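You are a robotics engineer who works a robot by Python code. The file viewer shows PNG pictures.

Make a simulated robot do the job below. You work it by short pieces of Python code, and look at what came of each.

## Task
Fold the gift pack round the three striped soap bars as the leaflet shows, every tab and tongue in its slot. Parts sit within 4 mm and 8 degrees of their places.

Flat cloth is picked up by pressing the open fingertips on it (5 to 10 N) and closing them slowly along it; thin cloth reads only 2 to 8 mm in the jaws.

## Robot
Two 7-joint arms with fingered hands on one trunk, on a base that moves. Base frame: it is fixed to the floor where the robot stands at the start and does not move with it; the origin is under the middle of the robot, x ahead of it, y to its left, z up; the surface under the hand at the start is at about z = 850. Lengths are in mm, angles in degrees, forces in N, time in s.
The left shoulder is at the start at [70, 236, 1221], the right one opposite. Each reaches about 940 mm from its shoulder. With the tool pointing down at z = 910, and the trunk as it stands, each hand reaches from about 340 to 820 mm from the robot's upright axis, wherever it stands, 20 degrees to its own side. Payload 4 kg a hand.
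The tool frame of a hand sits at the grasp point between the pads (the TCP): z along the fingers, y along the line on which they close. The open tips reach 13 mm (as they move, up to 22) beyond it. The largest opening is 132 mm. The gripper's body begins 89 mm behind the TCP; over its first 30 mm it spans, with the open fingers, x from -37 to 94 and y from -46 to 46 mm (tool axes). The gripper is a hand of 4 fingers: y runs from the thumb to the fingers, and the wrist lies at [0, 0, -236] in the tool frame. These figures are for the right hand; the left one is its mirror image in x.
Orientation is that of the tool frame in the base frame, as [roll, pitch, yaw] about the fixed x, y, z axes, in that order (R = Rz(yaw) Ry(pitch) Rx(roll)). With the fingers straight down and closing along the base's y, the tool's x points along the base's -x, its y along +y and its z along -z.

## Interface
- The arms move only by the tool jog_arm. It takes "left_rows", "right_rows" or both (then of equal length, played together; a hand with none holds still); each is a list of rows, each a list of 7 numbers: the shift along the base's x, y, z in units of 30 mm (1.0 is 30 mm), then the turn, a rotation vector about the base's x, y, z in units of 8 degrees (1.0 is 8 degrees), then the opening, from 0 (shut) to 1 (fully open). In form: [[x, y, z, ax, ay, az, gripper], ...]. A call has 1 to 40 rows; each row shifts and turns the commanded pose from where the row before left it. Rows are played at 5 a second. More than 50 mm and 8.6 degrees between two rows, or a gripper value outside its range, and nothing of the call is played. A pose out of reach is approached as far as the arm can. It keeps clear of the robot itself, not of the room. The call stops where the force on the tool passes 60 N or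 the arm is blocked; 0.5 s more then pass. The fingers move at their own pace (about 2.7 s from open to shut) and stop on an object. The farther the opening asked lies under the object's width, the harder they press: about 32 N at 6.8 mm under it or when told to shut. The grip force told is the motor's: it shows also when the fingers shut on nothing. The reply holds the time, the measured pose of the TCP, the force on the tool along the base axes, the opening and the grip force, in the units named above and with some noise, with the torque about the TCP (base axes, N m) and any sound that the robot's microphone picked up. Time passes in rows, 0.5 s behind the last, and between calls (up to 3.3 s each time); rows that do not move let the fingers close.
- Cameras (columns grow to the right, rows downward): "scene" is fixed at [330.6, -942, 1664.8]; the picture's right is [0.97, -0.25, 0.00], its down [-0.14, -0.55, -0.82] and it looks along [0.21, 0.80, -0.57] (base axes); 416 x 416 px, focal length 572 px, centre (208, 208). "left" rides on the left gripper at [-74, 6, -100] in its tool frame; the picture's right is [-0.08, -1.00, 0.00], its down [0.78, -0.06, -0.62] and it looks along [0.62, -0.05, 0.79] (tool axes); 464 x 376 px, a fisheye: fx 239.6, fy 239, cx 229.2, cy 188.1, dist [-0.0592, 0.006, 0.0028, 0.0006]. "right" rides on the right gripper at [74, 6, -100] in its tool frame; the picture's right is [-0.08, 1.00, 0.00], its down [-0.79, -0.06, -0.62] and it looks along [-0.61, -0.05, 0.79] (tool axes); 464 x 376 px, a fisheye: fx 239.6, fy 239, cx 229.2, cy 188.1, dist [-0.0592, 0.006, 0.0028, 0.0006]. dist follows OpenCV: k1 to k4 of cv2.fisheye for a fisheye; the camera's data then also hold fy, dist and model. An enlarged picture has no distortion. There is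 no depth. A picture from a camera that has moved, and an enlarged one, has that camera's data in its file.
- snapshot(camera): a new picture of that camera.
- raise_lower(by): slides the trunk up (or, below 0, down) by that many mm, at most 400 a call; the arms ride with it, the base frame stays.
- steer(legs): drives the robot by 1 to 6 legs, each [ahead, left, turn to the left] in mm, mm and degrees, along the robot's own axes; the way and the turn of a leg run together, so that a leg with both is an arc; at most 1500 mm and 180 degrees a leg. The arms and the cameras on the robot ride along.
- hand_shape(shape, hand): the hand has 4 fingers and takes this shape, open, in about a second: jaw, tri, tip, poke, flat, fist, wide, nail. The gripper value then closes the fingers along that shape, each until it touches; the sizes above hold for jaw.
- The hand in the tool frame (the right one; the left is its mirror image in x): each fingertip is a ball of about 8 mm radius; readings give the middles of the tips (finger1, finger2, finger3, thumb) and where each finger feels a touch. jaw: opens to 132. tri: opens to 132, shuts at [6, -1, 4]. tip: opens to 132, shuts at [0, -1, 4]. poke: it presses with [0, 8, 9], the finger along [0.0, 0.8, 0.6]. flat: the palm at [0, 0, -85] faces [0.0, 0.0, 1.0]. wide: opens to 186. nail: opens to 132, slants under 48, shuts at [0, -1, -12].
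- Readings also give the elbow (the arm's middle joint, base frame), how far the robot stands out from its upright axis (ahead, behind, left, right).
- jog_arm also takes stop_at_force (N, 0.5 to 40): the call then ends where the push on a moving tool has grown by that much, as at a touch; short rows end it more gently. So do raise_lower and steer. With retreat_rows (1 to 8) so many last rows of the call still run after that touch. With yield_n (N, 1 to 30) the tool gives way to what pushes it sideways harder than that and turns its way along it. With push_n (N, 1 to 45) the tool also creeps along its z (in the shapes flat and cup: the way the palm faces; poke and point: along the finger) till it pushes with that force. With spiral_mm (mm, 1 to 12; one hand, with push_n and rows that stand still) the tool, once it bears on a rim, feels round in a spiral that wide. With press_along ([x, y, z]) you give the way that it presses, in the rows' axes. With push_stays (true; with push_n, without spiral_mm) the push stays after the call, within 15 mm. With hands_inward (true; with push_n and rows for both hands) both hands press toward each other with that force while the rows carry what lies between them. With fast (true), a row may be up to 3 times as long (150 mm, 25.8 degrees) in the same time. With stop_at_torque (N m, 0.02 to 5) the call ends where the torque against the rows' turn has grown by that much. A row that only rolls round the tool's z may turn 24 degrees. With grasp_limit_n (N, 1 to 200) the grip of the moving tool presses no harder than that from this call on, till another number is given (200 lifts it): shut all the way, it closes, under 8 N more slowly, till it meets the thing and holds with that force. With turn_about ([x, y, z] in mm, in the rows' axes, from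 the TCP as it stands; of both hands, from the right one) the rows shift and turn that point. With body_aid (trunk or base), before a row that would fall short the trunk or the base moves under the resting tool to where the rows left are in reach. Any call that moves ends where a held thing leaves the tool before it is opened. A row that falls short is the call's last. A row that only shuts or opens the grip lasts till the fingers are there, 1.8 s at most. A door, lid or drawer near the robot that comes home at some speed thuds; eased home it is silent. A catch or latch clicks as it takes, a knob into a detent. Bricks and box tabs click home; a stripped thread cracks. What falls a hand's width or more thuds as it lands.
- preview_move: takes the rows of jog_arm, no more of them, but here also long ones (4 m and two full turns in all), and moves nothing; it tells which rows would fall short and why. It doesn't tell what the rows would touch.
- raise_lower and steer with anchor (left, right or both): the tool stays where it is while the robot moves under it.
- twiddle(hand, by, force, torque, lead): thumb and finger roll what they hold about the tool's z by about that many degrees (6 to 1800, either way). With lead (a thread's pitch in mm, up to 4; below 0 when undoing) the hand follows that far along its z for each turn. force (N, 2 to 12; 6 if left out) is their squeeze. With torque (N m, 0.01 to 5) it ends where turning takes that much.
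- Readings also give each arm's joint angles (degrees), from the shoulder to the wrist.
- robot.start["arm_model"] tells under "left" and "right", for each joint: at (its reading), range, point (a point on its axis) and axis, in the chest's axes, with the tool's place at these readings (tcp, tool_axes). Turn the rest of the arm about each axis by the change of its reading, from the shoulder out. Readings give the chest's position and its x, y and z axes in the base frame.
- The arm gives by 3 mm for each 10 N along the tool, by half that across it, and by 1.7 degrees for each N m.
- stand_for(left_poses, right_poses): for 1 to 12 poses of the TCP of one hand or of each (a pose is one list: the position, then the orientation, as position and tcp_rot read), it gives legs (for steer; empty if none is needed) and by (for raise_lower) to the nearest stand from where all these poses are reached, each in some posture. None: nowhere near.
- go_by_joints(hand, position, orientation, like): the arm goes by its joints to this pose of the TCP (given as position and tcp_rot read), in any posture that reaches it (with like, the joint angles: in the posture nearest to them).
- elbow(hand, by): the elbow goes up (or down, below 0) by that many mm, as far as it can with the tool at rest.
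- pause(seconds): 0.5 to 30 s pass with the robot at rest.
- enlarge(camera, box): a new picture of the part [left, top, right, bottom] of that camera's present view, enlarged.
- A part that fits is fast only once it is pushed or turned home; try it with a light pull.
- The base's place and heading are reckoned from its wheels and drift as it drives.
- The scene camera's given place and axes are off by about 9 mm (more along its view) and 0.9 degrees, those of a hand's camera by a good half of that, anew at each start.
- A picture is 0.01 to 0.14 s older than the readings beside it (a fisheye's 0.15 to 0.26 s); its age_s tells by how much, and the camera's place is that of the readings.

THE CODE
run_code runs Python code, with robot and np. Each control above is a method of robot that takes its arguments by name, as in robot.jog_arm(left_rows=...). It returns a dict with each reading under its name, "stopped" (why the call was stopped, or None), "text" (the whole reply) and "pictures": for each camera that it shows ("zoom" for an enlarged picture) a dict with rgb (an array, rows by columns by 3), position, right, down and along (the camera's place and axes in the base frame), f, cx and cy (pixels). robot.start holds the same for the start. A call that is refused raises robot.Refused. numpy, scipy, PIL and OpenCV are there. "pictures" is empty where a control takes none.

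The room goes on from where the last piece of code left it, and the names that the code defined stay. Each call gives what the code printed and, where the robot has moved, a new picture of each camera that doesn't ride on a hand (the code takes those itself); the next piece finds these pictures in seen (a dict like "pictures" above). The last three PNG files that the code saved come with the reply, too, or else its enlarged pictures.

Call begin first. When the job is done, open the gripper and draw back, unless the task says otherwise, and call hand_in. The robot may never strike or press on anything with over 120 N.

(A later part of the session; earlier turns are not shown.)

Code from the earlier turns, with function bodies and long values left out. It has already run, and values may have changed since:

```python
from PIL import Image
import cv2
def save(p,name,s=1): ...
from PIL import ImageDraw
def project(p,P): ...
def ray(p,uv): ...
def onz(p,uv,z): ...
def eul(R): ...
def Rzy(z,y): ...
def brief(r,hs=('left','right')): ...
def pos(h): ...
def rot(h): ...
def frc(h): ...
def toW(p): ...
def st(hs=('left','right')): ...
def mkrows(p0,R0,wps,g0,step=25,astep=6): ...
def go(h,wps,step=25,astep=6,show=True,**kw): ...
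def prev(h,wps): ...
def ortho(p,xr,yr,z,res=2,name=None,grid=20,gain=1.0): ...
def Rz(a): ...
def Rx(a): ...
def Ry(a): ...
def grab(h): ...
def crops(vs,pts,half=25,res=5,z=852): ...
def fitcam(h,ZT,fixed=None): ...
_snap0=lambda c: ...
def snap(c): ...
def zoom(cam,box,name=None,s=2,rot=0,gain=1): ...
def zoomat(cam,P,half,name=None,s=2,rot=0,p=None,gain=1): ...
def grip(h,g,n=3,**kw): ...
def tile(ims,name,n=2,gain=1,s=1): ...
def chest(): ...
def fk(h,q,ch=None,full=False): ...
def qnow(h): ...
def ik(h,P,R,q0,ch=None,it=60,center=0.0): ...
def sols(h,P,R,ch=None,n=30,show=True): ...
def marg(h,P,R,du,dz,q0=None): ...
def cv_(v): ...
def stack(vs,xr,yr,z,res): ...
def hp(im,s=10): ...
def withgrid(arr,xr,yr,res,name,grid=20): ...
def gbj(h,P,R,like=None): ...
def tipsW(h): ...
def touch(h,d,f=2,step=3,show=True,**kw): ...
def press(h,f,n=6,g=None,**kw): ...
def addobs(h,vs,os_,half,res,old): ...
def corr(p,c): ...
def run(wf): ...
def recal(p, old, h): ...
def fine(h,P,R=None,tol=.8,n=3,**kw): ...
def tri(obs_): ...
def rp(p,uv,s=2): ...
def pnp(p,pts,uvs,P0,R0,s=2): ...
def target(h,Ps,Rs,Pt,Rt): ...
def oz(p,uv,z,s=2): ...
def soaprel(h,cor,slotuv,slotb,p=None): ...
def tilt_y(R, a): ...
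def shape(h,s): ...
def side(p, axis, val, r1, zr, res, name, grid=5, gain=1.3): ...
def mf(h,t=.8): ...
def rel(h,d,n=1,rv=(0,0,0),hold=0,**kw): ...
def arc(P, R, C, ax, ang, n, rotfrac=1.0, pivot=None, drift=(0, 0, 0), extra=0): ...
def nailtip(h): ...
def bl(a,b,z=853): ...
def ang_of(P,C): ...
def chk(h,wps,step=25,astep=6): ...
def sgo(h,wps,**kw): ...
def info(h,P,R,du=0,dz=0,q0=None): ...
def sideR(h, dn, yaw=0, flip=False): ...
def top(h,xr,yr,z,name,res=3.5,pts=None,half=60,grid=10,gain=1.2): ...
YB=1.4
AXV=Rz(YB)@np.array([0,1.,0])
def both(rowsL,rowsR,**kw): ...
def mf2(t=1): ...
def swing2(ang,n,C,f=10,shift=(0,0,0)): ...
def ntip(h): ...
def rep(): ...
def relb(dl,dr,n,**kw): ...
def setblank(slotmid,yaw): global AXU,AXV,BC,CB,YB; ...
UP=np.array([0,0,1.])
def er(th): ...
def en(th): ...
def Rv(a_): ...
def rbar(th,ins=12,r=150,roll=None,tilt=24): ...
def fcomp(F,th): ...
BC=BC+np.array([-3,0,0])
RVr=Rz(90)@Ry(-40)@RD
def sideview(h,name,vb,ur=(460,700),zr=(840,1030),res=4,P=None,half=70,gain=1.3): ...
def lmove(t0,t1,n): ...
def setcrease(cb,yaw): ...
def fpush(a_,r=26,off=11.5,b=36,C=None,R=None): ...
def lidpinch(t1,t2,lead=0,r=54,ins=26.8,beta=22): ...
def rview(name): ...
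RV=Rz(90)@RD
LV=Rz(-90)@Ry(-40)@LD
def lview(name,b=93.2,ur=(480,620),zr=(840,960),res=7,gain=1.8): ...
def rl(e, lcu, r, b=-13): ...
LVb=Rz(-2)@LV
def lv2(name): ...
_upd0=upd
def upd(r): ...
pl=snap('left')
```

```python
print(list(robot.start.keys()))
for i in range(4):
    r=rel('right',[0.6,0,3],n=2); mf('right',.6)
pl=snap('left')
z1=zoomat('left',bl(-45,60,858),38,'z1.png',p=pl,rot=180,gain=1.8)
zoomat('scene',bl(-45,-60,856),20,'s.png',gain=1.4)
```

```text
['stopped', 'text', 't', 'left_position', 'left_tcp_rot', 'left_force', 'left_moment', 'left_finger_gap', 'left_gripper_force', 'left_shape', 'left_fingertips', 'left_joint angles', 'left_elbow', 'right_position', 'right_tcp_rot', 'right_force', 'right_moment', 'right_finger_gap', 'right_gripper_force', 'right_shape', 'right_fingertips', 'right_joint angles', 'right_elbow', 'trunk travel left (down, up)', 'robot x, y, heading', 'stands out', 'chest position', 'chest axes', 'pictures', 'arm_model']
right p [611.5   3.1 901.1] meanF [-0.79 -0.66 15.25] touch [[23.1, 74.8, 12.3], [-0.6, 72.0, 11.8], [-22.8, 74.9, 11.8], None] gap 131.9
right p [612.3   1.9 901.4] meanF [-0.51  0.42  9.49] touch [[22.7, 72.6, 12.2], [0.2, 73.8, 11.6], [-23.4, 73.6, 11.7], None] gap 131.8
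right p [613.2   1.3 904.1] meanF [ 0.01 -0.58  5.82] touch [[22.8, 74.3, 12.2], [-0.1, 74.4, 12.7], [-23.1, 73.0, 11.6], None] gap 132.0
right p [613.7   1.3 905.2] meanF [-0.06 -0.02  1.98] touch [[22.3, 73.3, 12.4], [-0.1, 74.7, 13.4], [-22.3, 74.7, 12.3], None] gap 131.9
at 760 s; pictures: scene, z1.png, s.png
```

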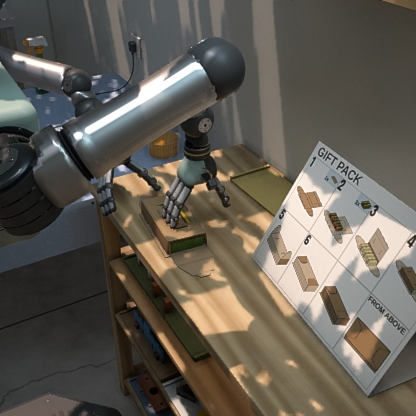

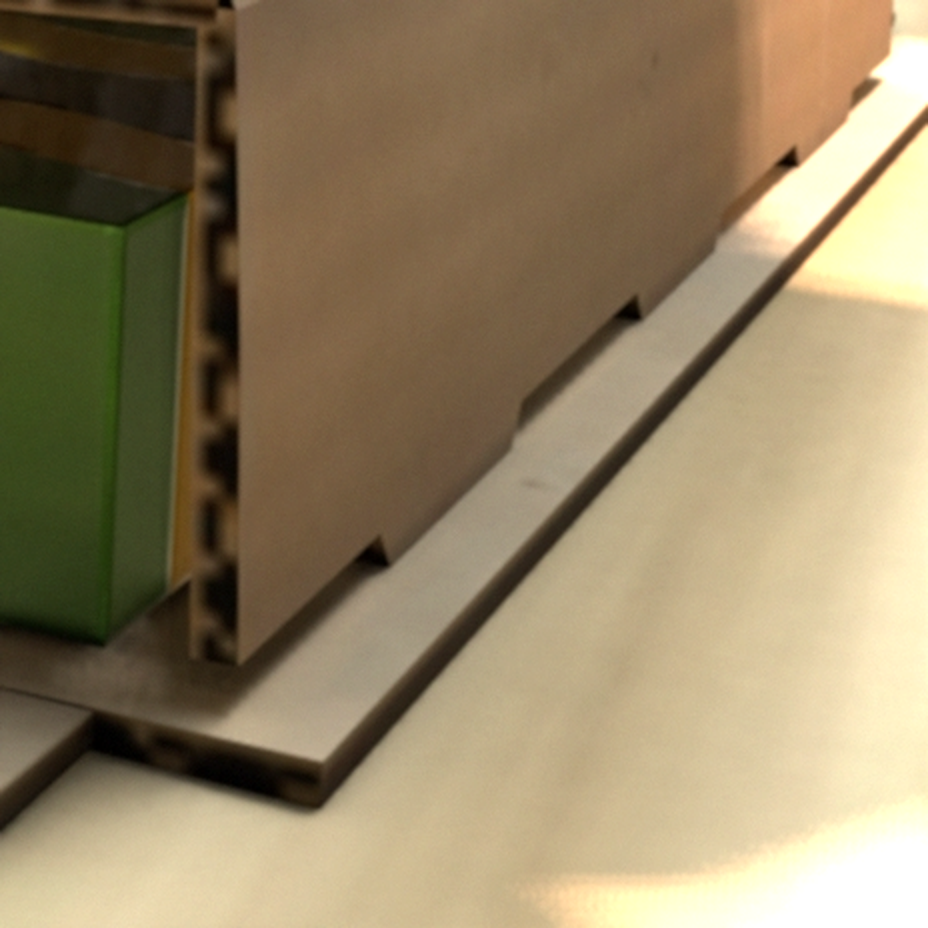

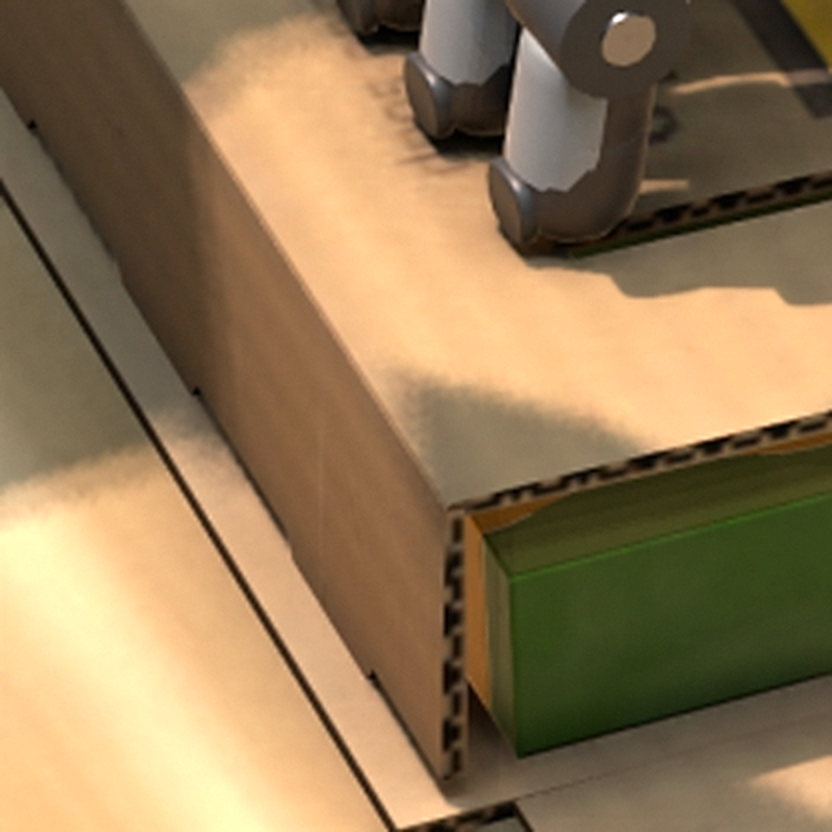

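```python
pl=snap('left'); zz=[zoomat('left',bl(a_,b_,853),34,p=pl) for a_,b_ in ((-52,-50),(-52,40),(-50,90),(30,120),(-20,150),(0,185))]
I=ortho([pl]+zz,(490,625),(-75,235),853,3.6,'o.png',10,1.7)
def px2(p,name_xy,s=2,rot180=False,z=853):
    x,y=name_xy; H_,W_=p['rgb'].shape[:2]; x/=s; y/=s
    if rot180: x=W_-x; y=H_-y
    return onz(p,(x-.5,y-.5),z)
print(z1['rgb'].shape, px2(z1,(323,762),2,True), px2(z1,(928,115),2,True), px2(z1,(95,712),2,True))
```

```text
(464, 464, 3) [511.36 128.84 853.  ] [496.36 -47.36 853.  ] [524.66 128.41 853.  ]
at 760 s; pictures: o.png
```

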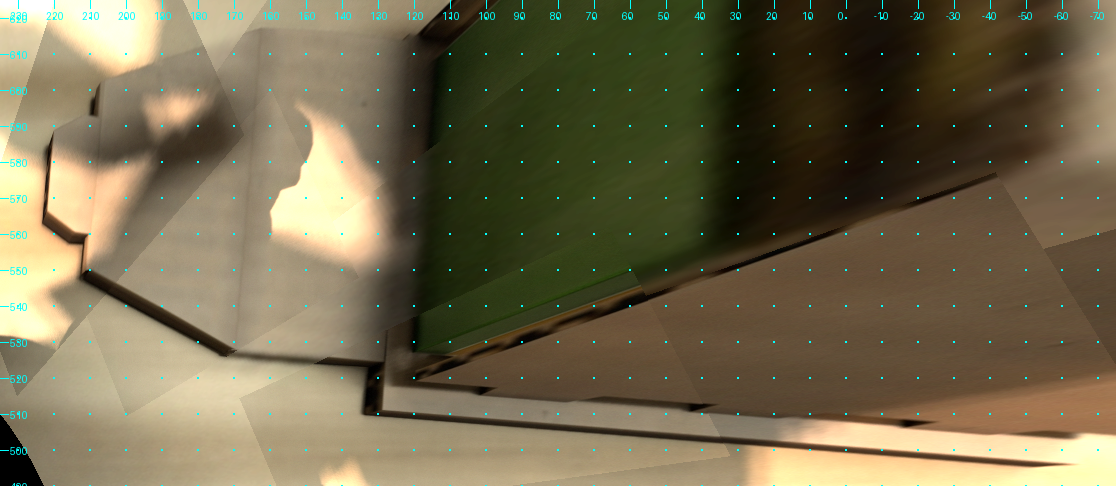

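```python
setblank((515.5,32.7),-4.9)
Rn=Rz(YB)@Ry(-12)@LV
tip=np.array([-23,64,5.])
Pn=lambda a_,b_=48,z_=865.5: bl(a_,b_,z_)-Rn@tip
print(Pn(-63)); info('left',Pn(-63),Rn)
sgo('left',[(np.array([520,165,925.]),None,0.85),(Pn(-68)+[0,70,40],Rn,0.85),(Pn(-68)+[0,15,18],Rn,0.85),(Pn(-65),Rn,0.85)])
fine('left',Pn(-63),Rn); print(tipsW('left')); mf('left'); mf('right')
zoomat('scene',bl(-45,0,865),40,'s.png',gain=1.4)
```

```text
[559.65  62.63 897.01]
left [560.  63. 897.] m 19 [ 76.  58. -90. 125. -45.  -0. -38.] elbow [ 392.  514. 1166.] j5 [ 527.  269. 1133.] wrist [ 535.  217. 1074.]
left p [553.9  63.2 897.2] z [ 0.1  -0.65 -0.75] y [-0.97  0.08 -0.21] F [ 0.6 -0.5  0. ] gap 111.9 gf 0.1 jaw
  t 762.1 stopped None {'right_touch': [None, [0.2, 75.5, 11.9], [-23.1, 73.6, 11.5], None], "left joints allow a turn about the tool's z of": [130.0, -210.0]}
left p [560.8  62.4 896.9] z [ 0.11 -0.65 -0.75] y [-0.97  0.08 -0.21] F [-0.4 -0.4  0.2] gap 111.9 gf 0.0 jaw
  t 764.8 stopped None {'right_touch': [[22.4, 73.9, 13.0], [0.1, 74.0, 11.9], [-22.7, 73.8, 12.1], None], "left joints allow a turn about the tool's z of": [130.0, -210.0]}
[[503.42  81.2  865.16]
 [500.75  63.98 879.68]
 [494.41  45.94 893.32]
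 [625.65  54.5  907.5 ]]
left p [560.4  62.8 897. ] meanF [-0.07  0.2  -0.03] touch None gap 111.9
right p [613.7   1.3 905.1] meanF [-0.2   0.2   1.48] touch [[23.4, 73.1, 13.3], [0.0, 74.4, 12.8], [-22.8, 73.7, 12.2], None] gap 132.1
at 766 s; pictures: scene, s.png
```

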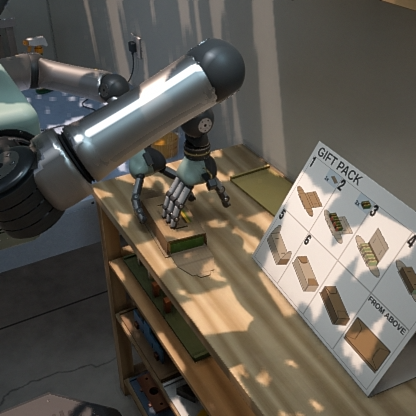

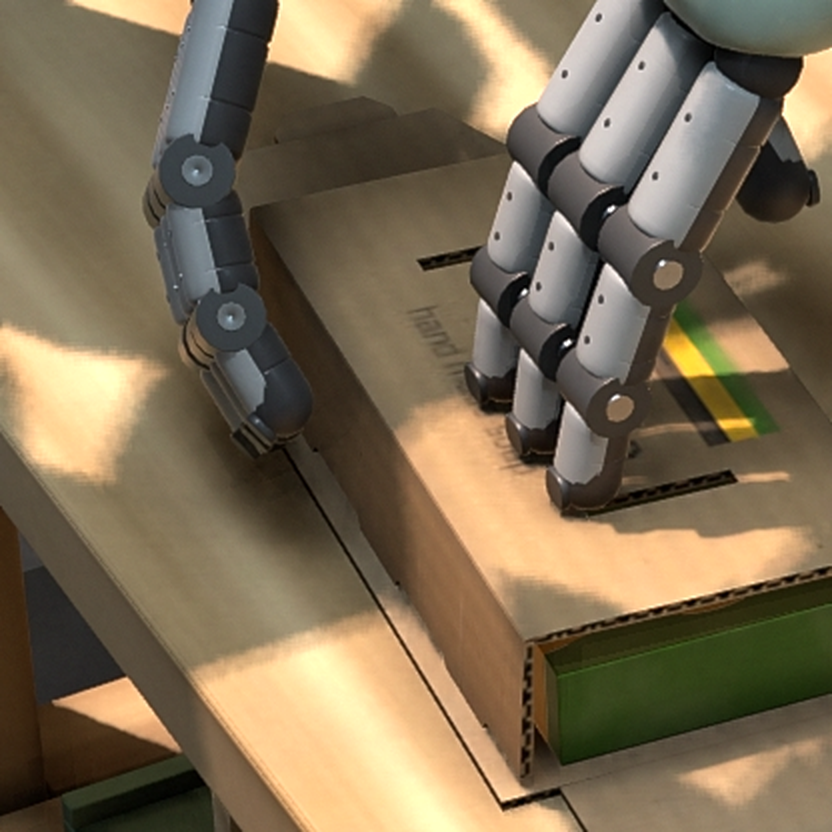

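```python
ims=[]
def fa(): return (Rz(-YB)@(tipsW('left')[0]-BC))[0]
r=rel('left',AXU*3.5,n=3,hold=1); mf('left',.5); print(fa())
r=press('right',2.5,n=4,push_stays=True)
for i in range(3):
    r=rel('left',AXU*1.2,n=2,hold=2); mf('left',.5); print(fa(),pos('right'),frc('right'))
    ims.append(zoomat('scene',bl(-45,-75,860),18)['rgb'])
tile(ims,'s.png',n=3,gain=1.4)
ps=lv2('ls.png')
```

```text
left p [562.9  62.6 897.6] meanF [-0.32 -0.1   0.2 ] touch None gap 112.0
-59.817682067854165
right p [614.5   1.3 904.4] z [-0. -0. -1.] y [-1.    0.04  0.  ] F [ 0.2 -0.3  3.4] gap 131.7 gf 0.1 jaw
  t 769.4 stopped None {'left_mean force': [0.09, -0.06, 0.17], 'right_mean force': [-0.39, 0.19, 2.23], 'right_still pressing with': 2.5, 'right_touch': [[22.8, 75.4, 11.9], [0.2, 74.6, 12.2], [-23.2, 73.9, 11.7], None], "right joints allow a turn about the tool's z of": [170.0, -190.0]}
left p [565.1  62.6 896.7] meanF [-0.63  0.47 -0.12] touch [[-24.9, 57.8, 7.1], None, None, None] gap 112.4
-57.76797298429354 [613.42   3.14 905.3 ] [0.37 0.62 1.3 ]
left p [566.3  63.1 897.3] meanF [-1.37  0.36 -0.66] touch [[-23.5, 56.6, 7.1], None, None, None] gap 112.4
-56.970960624010836 [613.85   3.23 905.4 ] [0.22 0.04 2.4 ]
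left p [568.6  63.6 898. ] meanF [-1.49 -0.28 -0.8 ] touch [[-23.9, 56.5, 5.8], None, None, None] gap 112.4
-54.684636832202486 [614.05   3.18 905.5 ] [-0.03 -0.51  2.3 ]
at 775 s; pictures: scene, s.png, ls.png
```

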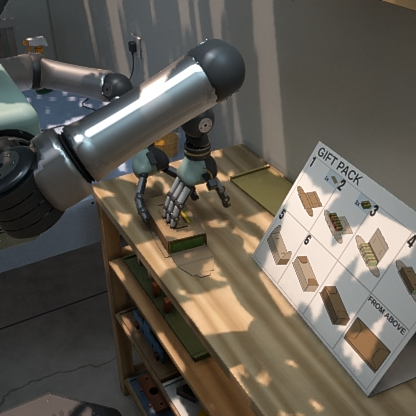

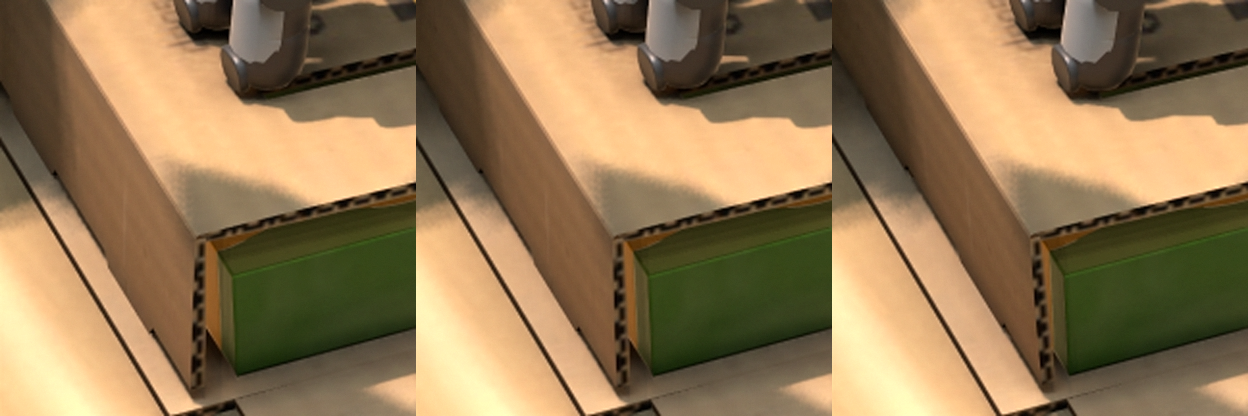

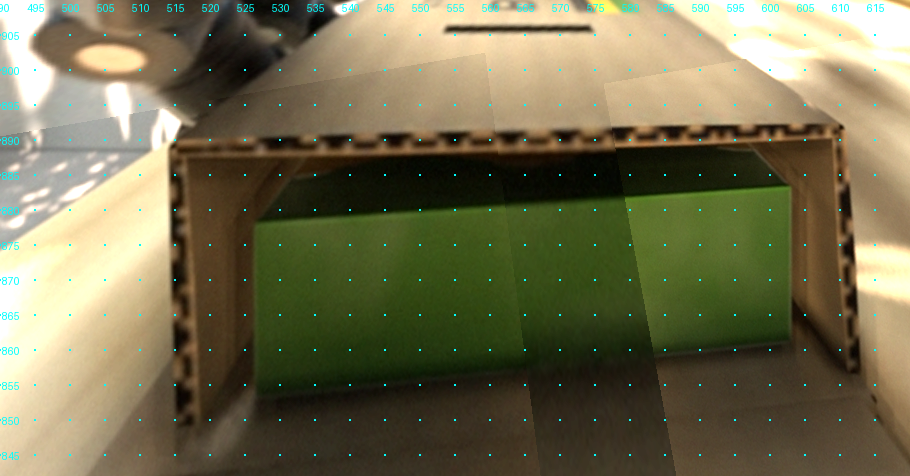

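```python
def sideb(p,bval,ar,zr,res,name,grid=5,gain=1.3):
    as_=np.arange(ar[0],ar[1],1/res); zs=np.arange(zr[1],zr[0],-1/res); Z,A=np.meshgrid(zs,as_,indexing='ij')
    P=np.stack([BC[0]+AXU[0]*A+AXV[0]*bval,BC[1]+AXU[1]*A+AXV[1]*bval,Z],-1)
    return rect(p,P,name,gain,[((a_-ar[0])*res,str(a_)) for a_ in range(int(np.ceil(ar[0]/grid))*grid,int(ar[1]),grid)],[((zr[1]-z_)*res,str(z_)) for z_ in range(int(np.ceil(zr[0]/grid))*grid,int(zr[1]),grid)])
def rect(p,P,name,gain,xs,ys):
    im=np.zeros(P.shape[:2]+(3,),np.uint8)
    for q in (p if isinstance(p,list) else [p]):
        uv=project(q,P).astype(np.float32); a_=cv2.remap(np.asarray(q['rgb']).astype(np.uint8),uv[...,0],uv[...,1],cv2.INTER_CUBIC,borderMode=cv2.BORDER_REPLICATE)
        H_,W_=q['rgb'].shape[:2]; m=(uv[...,0]>=0)&(uv[...,0]<=W_-1)&(uv[...,1]>=0)&(uv[...,1]<=H_-1); im[m]=a_[m]
    I=Image.fromarray(np.clip(im*float(gain),0,255).astype(np.uint8)); D=ImageDraw.Draw(I)
    for y,t in ys:
        D.text((2,y-5),t,fill=(0,255,255))
        for x,_ in xs: D.rectangle([x-.5,y-.5,x+.5,y+.5],fill=(0,255,255))
    for x,t in xs: D.text((x-8,2),t,fill=(0,255,255))
    if name: I.save(name)
    return I
def lv2(name,h='left',half=70,gain=2.2):
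    s_=1 if h=='left' else -1
    upd(robot.pause(seconds=.5)); pl=snap(h); zz=[zoomat(h,bl(a_,93*s_,z_),half,p=pl) for a_,z_ in ((-45,870),(40,870))]
    sideb([pl]+zz,93.2*s_,(-65,60),(842,910),7,name,5,gain); return [pl]+zz
r=press('right',7,n=8,push_stays=True); mf('left',.5); mf('right',.5)
ims.append(zoomat('scene',bl(-45,-75,860),18)['rgb'])
tile(ims[-3:],'s.png',n=3,gain=1.4)
ps=lv2('ls.png')
```

```text
right p [613.5   2.4 902.8] z [-0.01 -0.   -1.  ] y [-1.    0.04  0.01] F [1.6 0.3 7.2] gap 131.6 gf 0.1 jaw
  t 776.5 stopped None {'left_mean force': [-0.82, -0.35, -0.36], 'left_touch': [[-23.6, 57.0, 6.4], None, None, None], 'right_mean force': [0.98, 0.17, 5.26], 'right_still pressing with': 7, 'right_touch': [[22.8, 75.0, 12.0], [0.1, 74.9, 10.8], [-22.9, 75.2, 12.0], None], "right joints allow a turn about the tool's z of": [170.0, -190.0]}
left p [568.5  63.7 898.2] meanF [-1.26 -0.3  -0.18] touch [[-24.6, 56.8, 6.4], None, None, None] gap 112.3
right p [613.3   2.4 902.6] meanF [-0.17 -0.16  7.02] touch [[23.1, 74.0, 12.4], [0.5, 74.2, 10.8], [-22.9, 73.9, 10.8], None] gap 131.8
at 778 s; pictures: scene, s.png, ls.png
```

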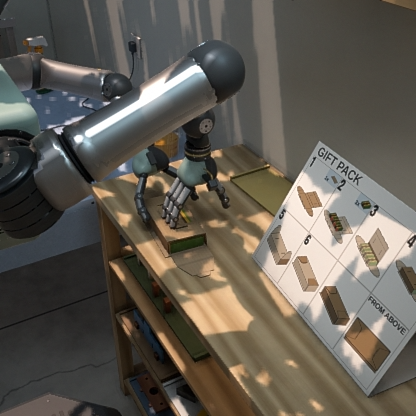

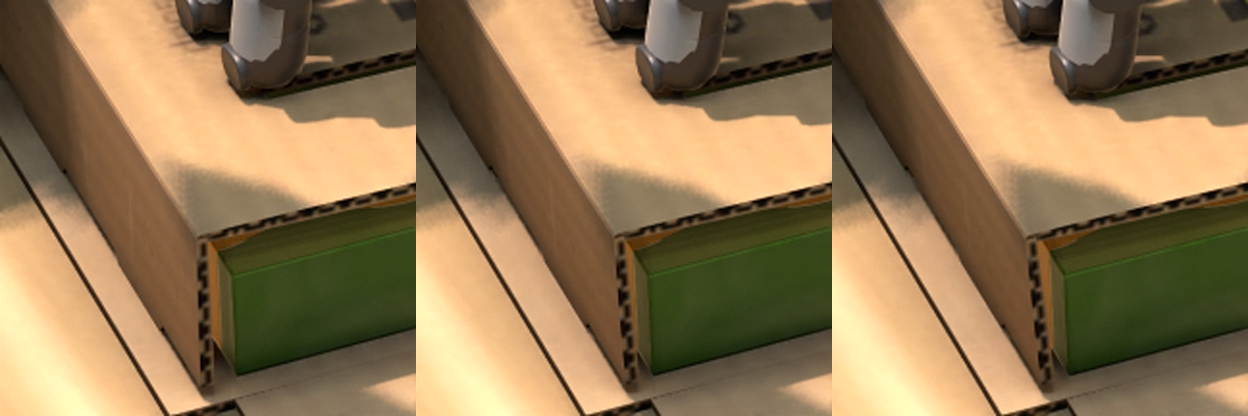

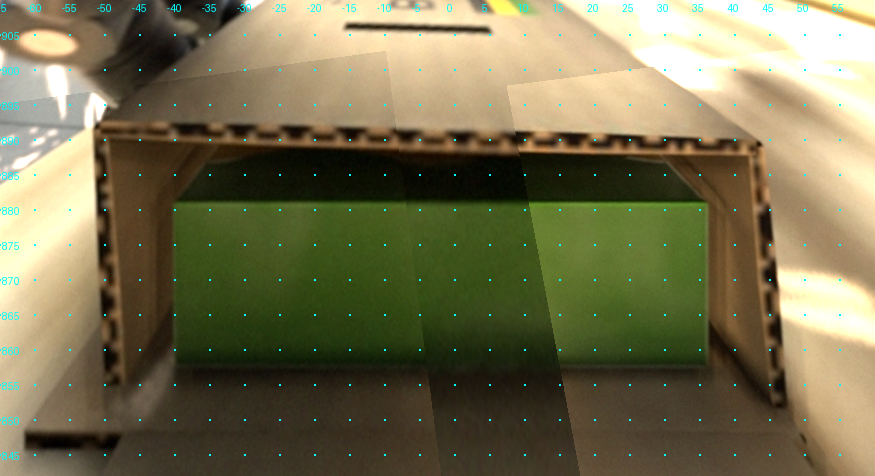

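```python
r=rel('right',AXU*3.5,n=5,push_n=7,push_stays=True); mf('right',.5); mf('left',.5)
r=rel('left',AXU*1.0,n=2,hold=1); mf('left',.5); print(fa(),pos('right'),frc('right'))
r=press('right',3,n=8,push_stays=True); mf('left',.5); print(fa(),pos('right'),frc('right'))
ims.append(zoomat('scene',bl(-45,-75,860),18)['rgb'])
tile(ims[-3:],'s.png',n=3,gain=1.4)
ps=lv2('ls.png')
```

```text
right p [616.2   1.9 902.7] meanF [-0.73  0.03  6.67] touch [[23.6, 74.0, 11.7], [-0.1, 74.3, 12.6], [-22.9, 74.0, 10.4], None] gap 131.1
left p [568.6  63.7 898.3] meanF [ 0.11  0.07 -0.67] touch None gap 112.6
left p [569.4  62.7 897. ] meanF [-0.39  0.03  0.09] touch [[-24.5, 56.7, 6.5], None, None, None] gap 112.6
-53.423284452249675 [616.6    1.88 903.1 ] [0.3  0.75 7.  ]
right p [617.3   1.8 904.8] z [-0.01 -0.01 -1.  ] y [-1.    0.04  0.01] F [0.  0.4 3.6] gap 131.4 gf 0.1 jaw
  t 783.7 stopped None {'left_mean force': [-0.61, 0.07, 0.33], 'left_touch': [[-24.3, 57.6, 7.7], None, None, None], 'right_mean force': [-0.37, 0.29, 3.9], 'right_still pressing with': 3, 'right_touch': [[23.0, 73.8, 11.2], [-0.3, 74.1, 11.9], [-22.9, 74.4, 12.4], None], "right joints allow a turn about the tool's z of": [170.0, -190.0]}
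left p [569.5  62.5 896.9] meanF [-0.97  0.14  0.02] touch [[-23.9, 56.6, 7.1], None, None, None] gap 112.7
-52.055179649128725 [617.39   1.77 904.9 ] [ 0.55 -0.25  2.7 ]
at 785 s; pictures: scene, s.png, ls.png
```

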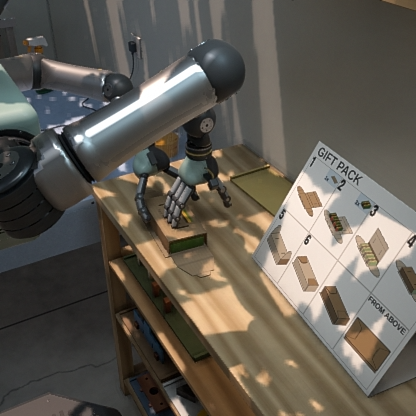

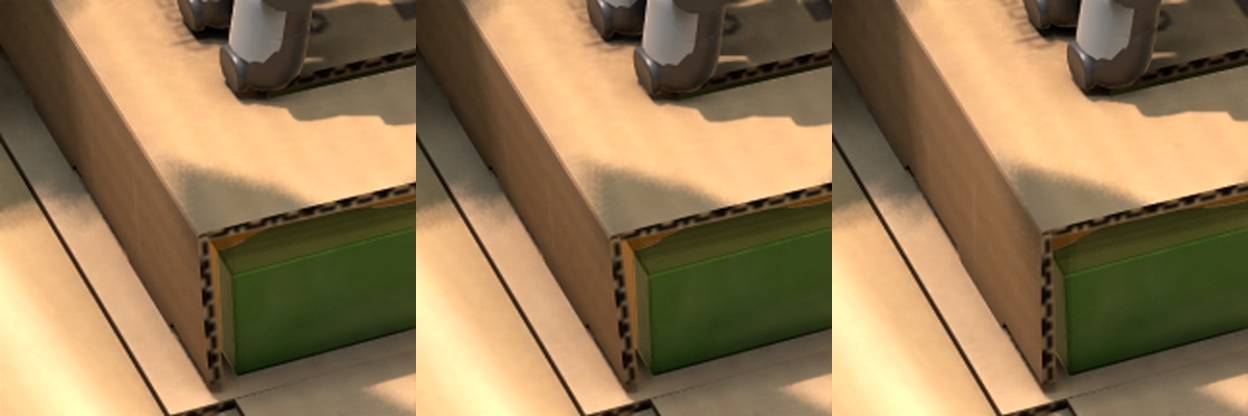

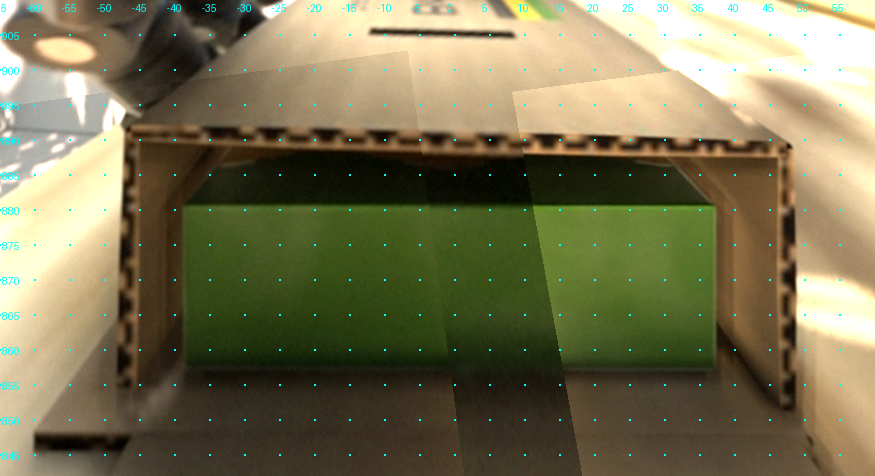

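```python
for i in range(3):
    r=rel('left',AXU*0.9,n=2,hold=2); F=mf('left',.5); print(fa(),pos('right'),frc('right'))
    ims.append(zoomat('scene',bl(-45,-75,860),18)['rgb'])
    if pos('right')[2]<903.2 or F[0]<-2.3: break
tile(ims[-3:],'s.png',n=3,gain=1.4)
ps=lv2('ls.png')
```

```text
left p [570.5  62.1 895.8] meanF [-1.14  0.44  0.21] touch [[-23.8, 58.0, 6.2], None, None, None] gap 112.6
-52.97657470867762 [617.37   1.67 904.8 ] [-0.08  0.85  3.1 ]
left p [569.2  61.2 896.9] meanF [-1.45  0.85 -0.48] touch [[-23.6, 57.5, 6.1], None, None, None] gap 112.7
-53.504694106936824 [617.37   1.67 904.8 ] [ 0.41 -0.01  2.8 ]
left p [569.8  61.8 896.7] meanF [-2.12  1.14  0.25] touch [[-24.1, 57.9, 4.8], None, None, None] gap 112.7
-53.09744322742503 [617.47   1.64 905.  ] [0.76 0.52 3.6 ]
at 790 s; pictures: scene, s.png, ls.png
```

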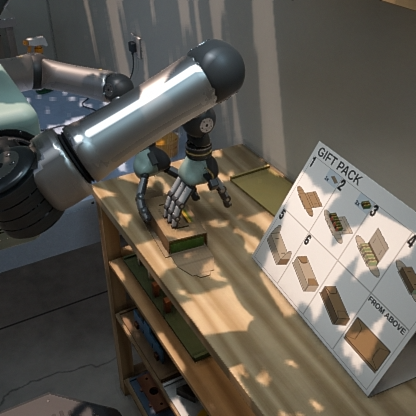

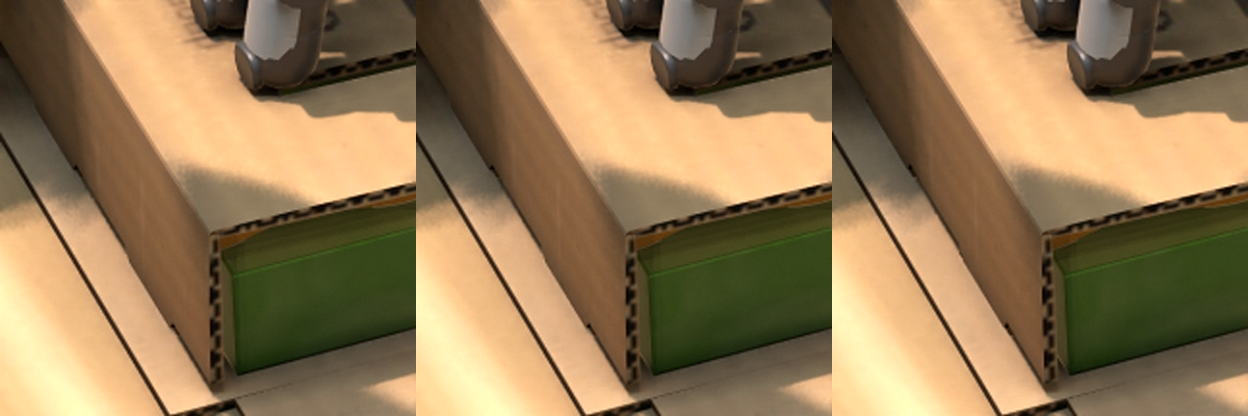

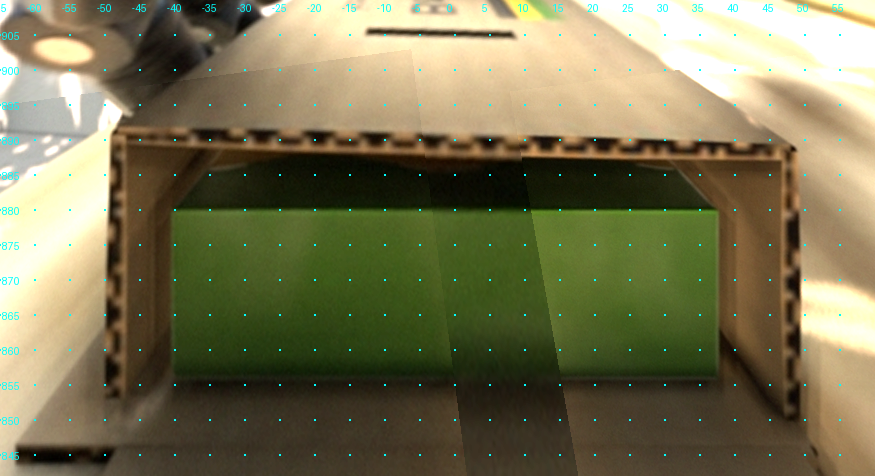

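```python
r=rel('right',UP*2.0,n=3,hold=2); mf('right',.5); mf('left',.5); print(fa())
ims.append(zoomat('scene',bl(-45,-75,860),18)['rgb'])
z2=zoomat('scene',bl(-45,-62,855),12,'s2.png',gain=1.4)
tile(ims[-3:],'s.png',n=3,gain=1.4)
ps=lv2('ls.png')
```

```text
right p [616.7   1.5 905.9] meanF [ 0.52 -0.26  0.4 ] touch [None, None, [-22.9, 74.1, 13.5], None] gap 131.5
left p [571.7  61.4 897.7] meanF [-0.55  0.54  0.19] touch [[-23.9, 57.0, 6.4], None, None, None] gap 112.4
-50.91707357858879
at 792 s; pictures: scene, s2.png, s.png, ls.png
```

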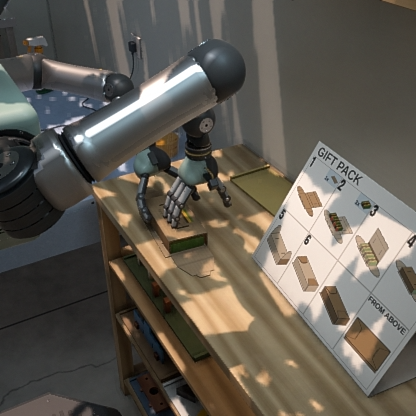

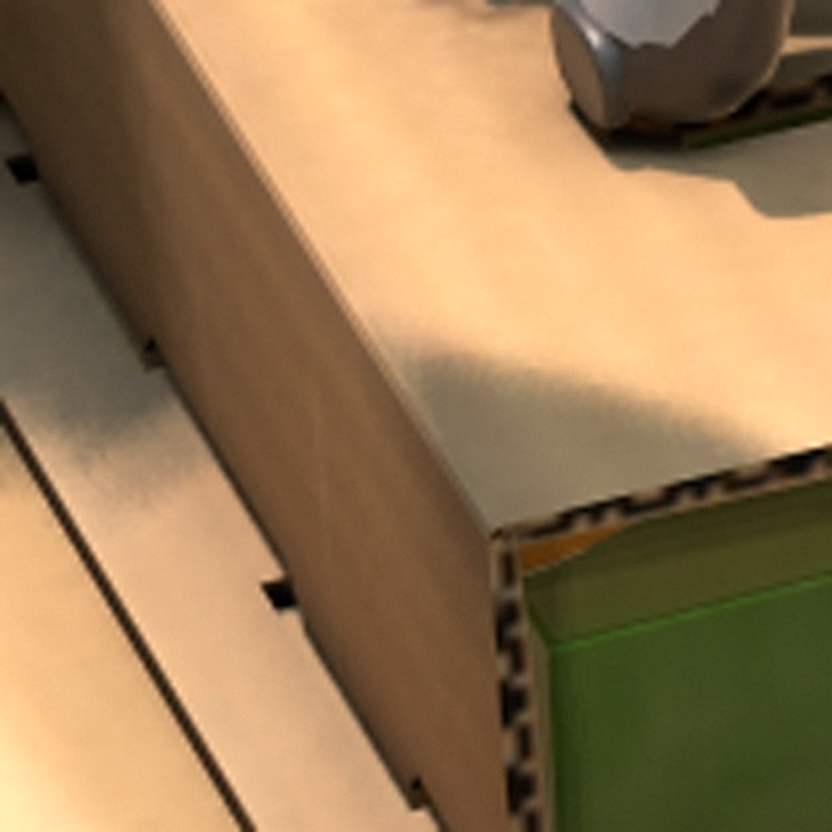

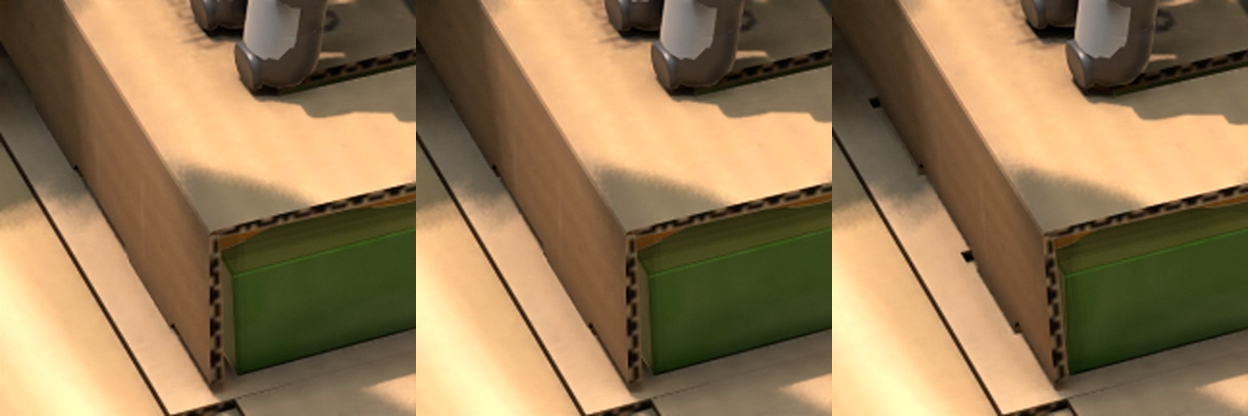

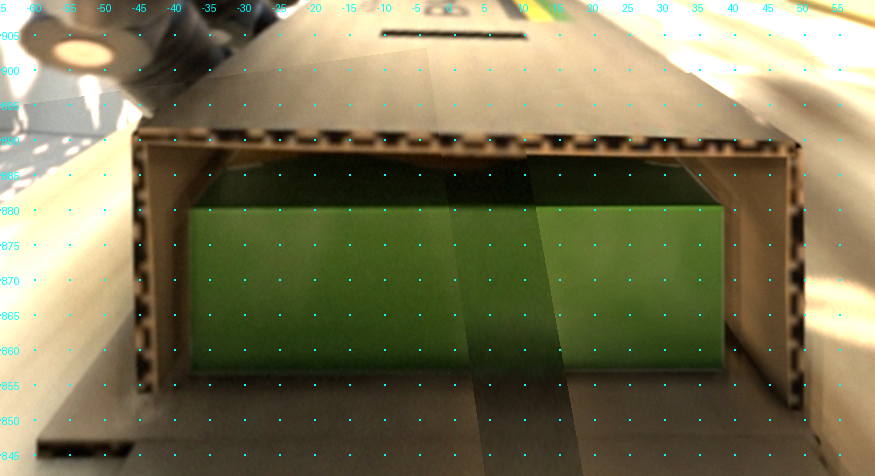

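```python
r=press('right',6,n=8,push_stays=True); mf('right',.5); mf('left',.5); print(fa())
z2=zoomat('scene',bl(-45,-62,855),12,'s2.png',gain=1.4)
ps=lv2('ls.png')
```

```text
SOUND: heard: click, click, click
right p [616.4   1.8 901.2] z [-0.01 -0.   -1.  ] y [-1.    0.04  0.01] F [-1.1  0.5  5.2] gap 131.9 gf 0.0 jaw
  t 794.6 stopped None {'left_mean force': [-0.51, 0.06, -0.24], 'left_touch': [[-24.3, 57.1, 6.1], None, None, None], 'right_mean force': [-0.26, -0.02, 3.78], 'right_still pressing with': 6, 'right_touch': [[22.4, 73.7, 12.0], [-0.1, 74.3, 11.8], [-23.1, 74.2, 12.0], None], "right joints allow a turn about the tool's z of": [170.0, -190.0], 'heard': 'click, click, click'}
right p [616.3   1.9 901. ] meanF [-1.28  0.35  4.48] touch [[23.0, 74.4, 12.5], [-0.4, 74.3, 12.6], [-22.9, 74.4, 12.5], None] gap 131.6
left p [571.4  61.2 897.6] meanF [-0.26  0.19 -0.36] touch [[-23.8, 56.9, 6.3], None, None, None] gap 112.5
-50.810546524635235
at 796 s; pictures: scene, s2.png, ls.png
```

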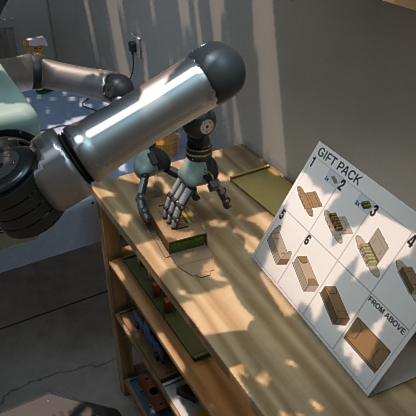

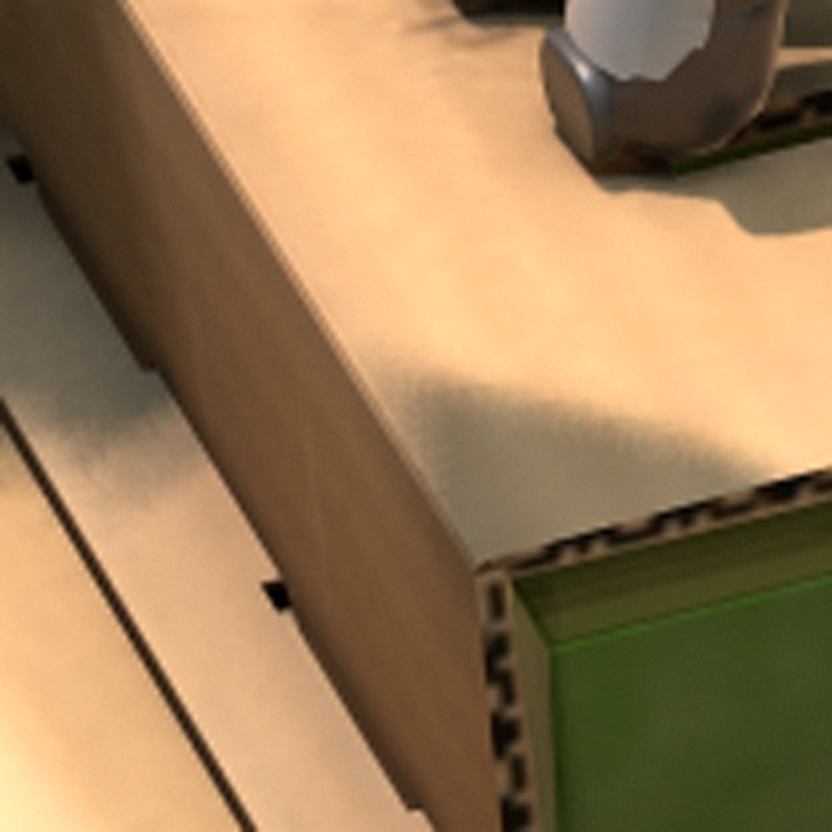

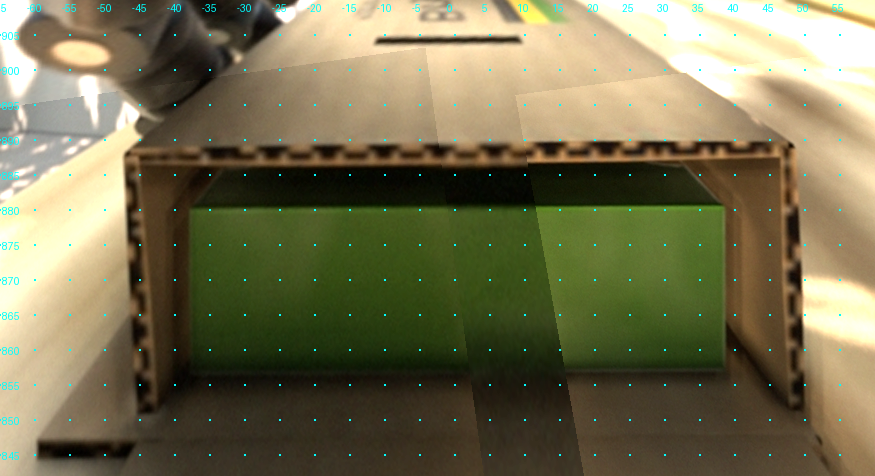

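```python
r=rel('left',-AXU*6,n=4); mf('left',.5)
r=press('right',9,n=6,push_stays=True)
r=rel('right',AXU*1.5,n=3,push_n=9,push_stays=True); mf('right',.5)
for i in range(3):
    r=rel('right',[0,0,3.5],n=2); mf('right',.5)
r=rel('right',[0,0,15],n=3); mf('right',.5)
z2=zoomat('scene',bl(-20,-20,865),40,'s2.png',gain=1.3)
ps=lv2('ls.png')
```

```text
left p [565.3  61.  896.7] meanF [-0.03  0.11 -0.22] touch None gap 112.6
right p [616.9   2.7 901.6] z [-0.02 -0.   -1.  ] y [-1.    0.03  0.02] F [-0.  -1.6  8.7] gap 131.8 gf 0.1 jaw
  t 799.0 stopped None {'left_mean force': [-0.13, -0.09, -0.09], 'right_mean force': [-0.46, -0.45, 7.7], 'right_still pressing with': 9, 'right_touch': [[22.9, 74.4, 11.6], [0.0, 73.9, 10.5], [-23.1, 74.2, 11.0], None], "right joints allow a turn about the tool's z of": [170.0, -190.0]}
right p [617.3   2.7 901.3] meanF [-1.96 -0.57  7.84] touch [[22.9, 74.7, 11.2], [-0.2, 74.8, 10.3], [-23.7, 74.6, 11.4], None] gap 131.8
right p [618.1   1.8 901.7] meanF [-0.6   0.43  5.27] touch [[24.0, 75.0, 11.5], [-0.3, 72.8, 11.2], [-22.9, 73.0, 12.3], None] gap 132.0
right p [617.9   2.5 904.8] meanF [ 0.22 -0.17  0.63] touch None gap 132.1
right p [618.3   2.3 907.6] meanF [-0.06  0.36  0.14] touch None gap 132.1
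right p [617.2   2.4 922.3] meanF [ 0.17 -0.01  0.  ] touch None gap 132.1
at 806 s; pictures: scene, s2.png, ls.png
```

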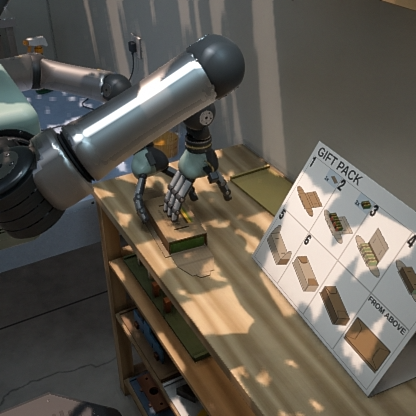

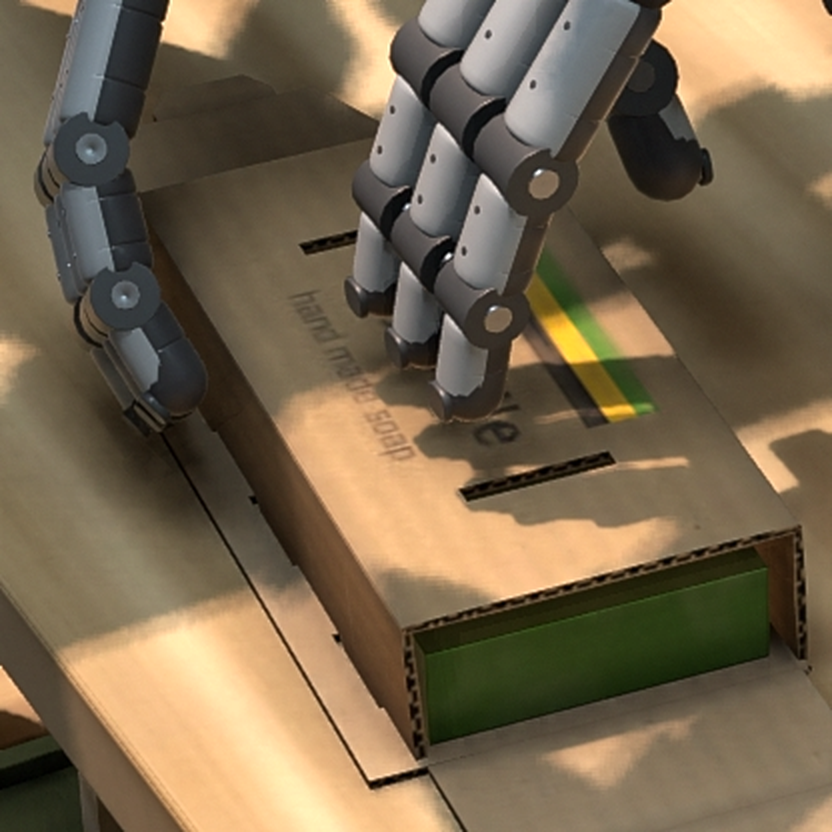

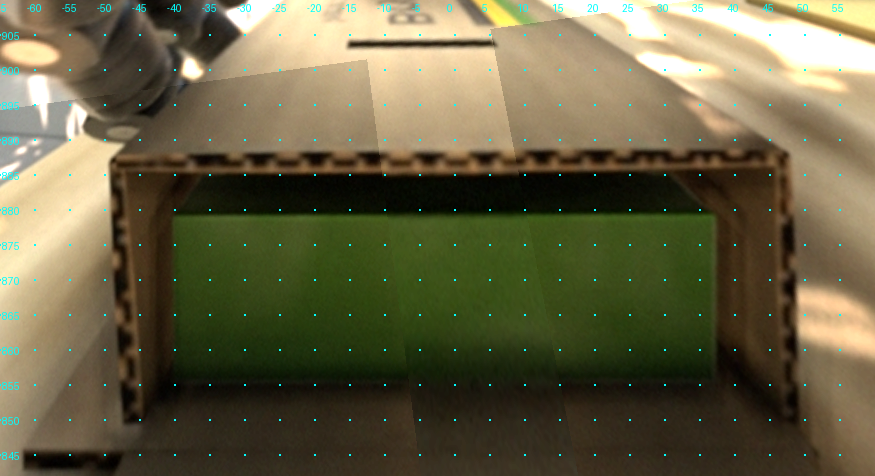

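```python
rel('left',[-3,25,30],n=4); rel('right',[0,-10,40],n=3)
LVb=Rz(YB)@LV; RVb=Rz(YB)@RVr
sgo('left',[(bl(0,130,935),LVb,1.0),(bl(0,122,925),LVb,1.0)])
sgo('right',[(bl(20,-110,965),Rz(YB)@RV,1.0),(bl(0,-125,945),RVb,1.0),(bl(0,-122,925),RVb,1.0)])
def topb(p,ar,br,z,res,name,grid=5,gain=1.5):
    as_=np.arange(ar[0],ar[1],1/res); bs=np.arange(br[1],br[0],-1/res); B_,A=np.meshgrid(bs,as_,indexing='ij')
    P=np.stack([BC[0]+AXU[0]*A+AXV[0]*B_,BC[1]+AXU[1]*A+AXV[1]*B_,np.full_like(A,z)],-1)
    return rect(p,P,name,gain,[((a_-ar[0])*res,str(a_)) for a_ in range(int(np.ceil(ar[0]/grid))*grid,int(ar[1]),grid)],[((br[1]-z_)*res,str(z_)) for z_ in range(int(np.ceil(br[0]/grid))*grid,int(br[1]),grid)])
upd(robot.pause(seconds=.5))
out={}
for h,s_ in (('left',1),('right',-1)):
    p=snap(h); zz=[zoomat(h,bl(a_,93*s_,860),45,p=p) for a_ in (0,-45,42)]; out[h]=[p]+zz
    topb(out[h],(-65,60),(60,125) if s_>0 else (-125,-60),853,8,h+'_o.png',5,2.0)
tile([Image.open('left_o.png'),Image.open('right_o.png')],'o.png',n=1)
tile([sideb(out['left'],93.2,(-65,60),(842,900),8,None,5,2),sideb(out['right'],-93.2,(-65,60),(842,900),8,None,5,2)],'ls.png',n=1)
```

```text
left p [570.6 150.6 924.6] z [-0.06 -0.64 -0.76] y [-1.    0.08  0.  ] F [-0.1  0.5 -0.5] gap 132.0 gf 0.0 jaw
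  t 810.1 stopped None {"left joints allow a turn about the tool's z of": [130.0, -210.0]}
right p [552.3 -93.2 924.6] z [ 0.06  0.64 -0.77] y [-1.    0.09  0.  ] F [-0.7  0.1  0.4] gap 132.1 gf 0.0 jaw
  t 813.1 stopped None {"right joints allow a turn about the tool's z of": [190.0, -160.0]}
at 814 s; pictures: scene, right_o.png, o.png, ls.png
```

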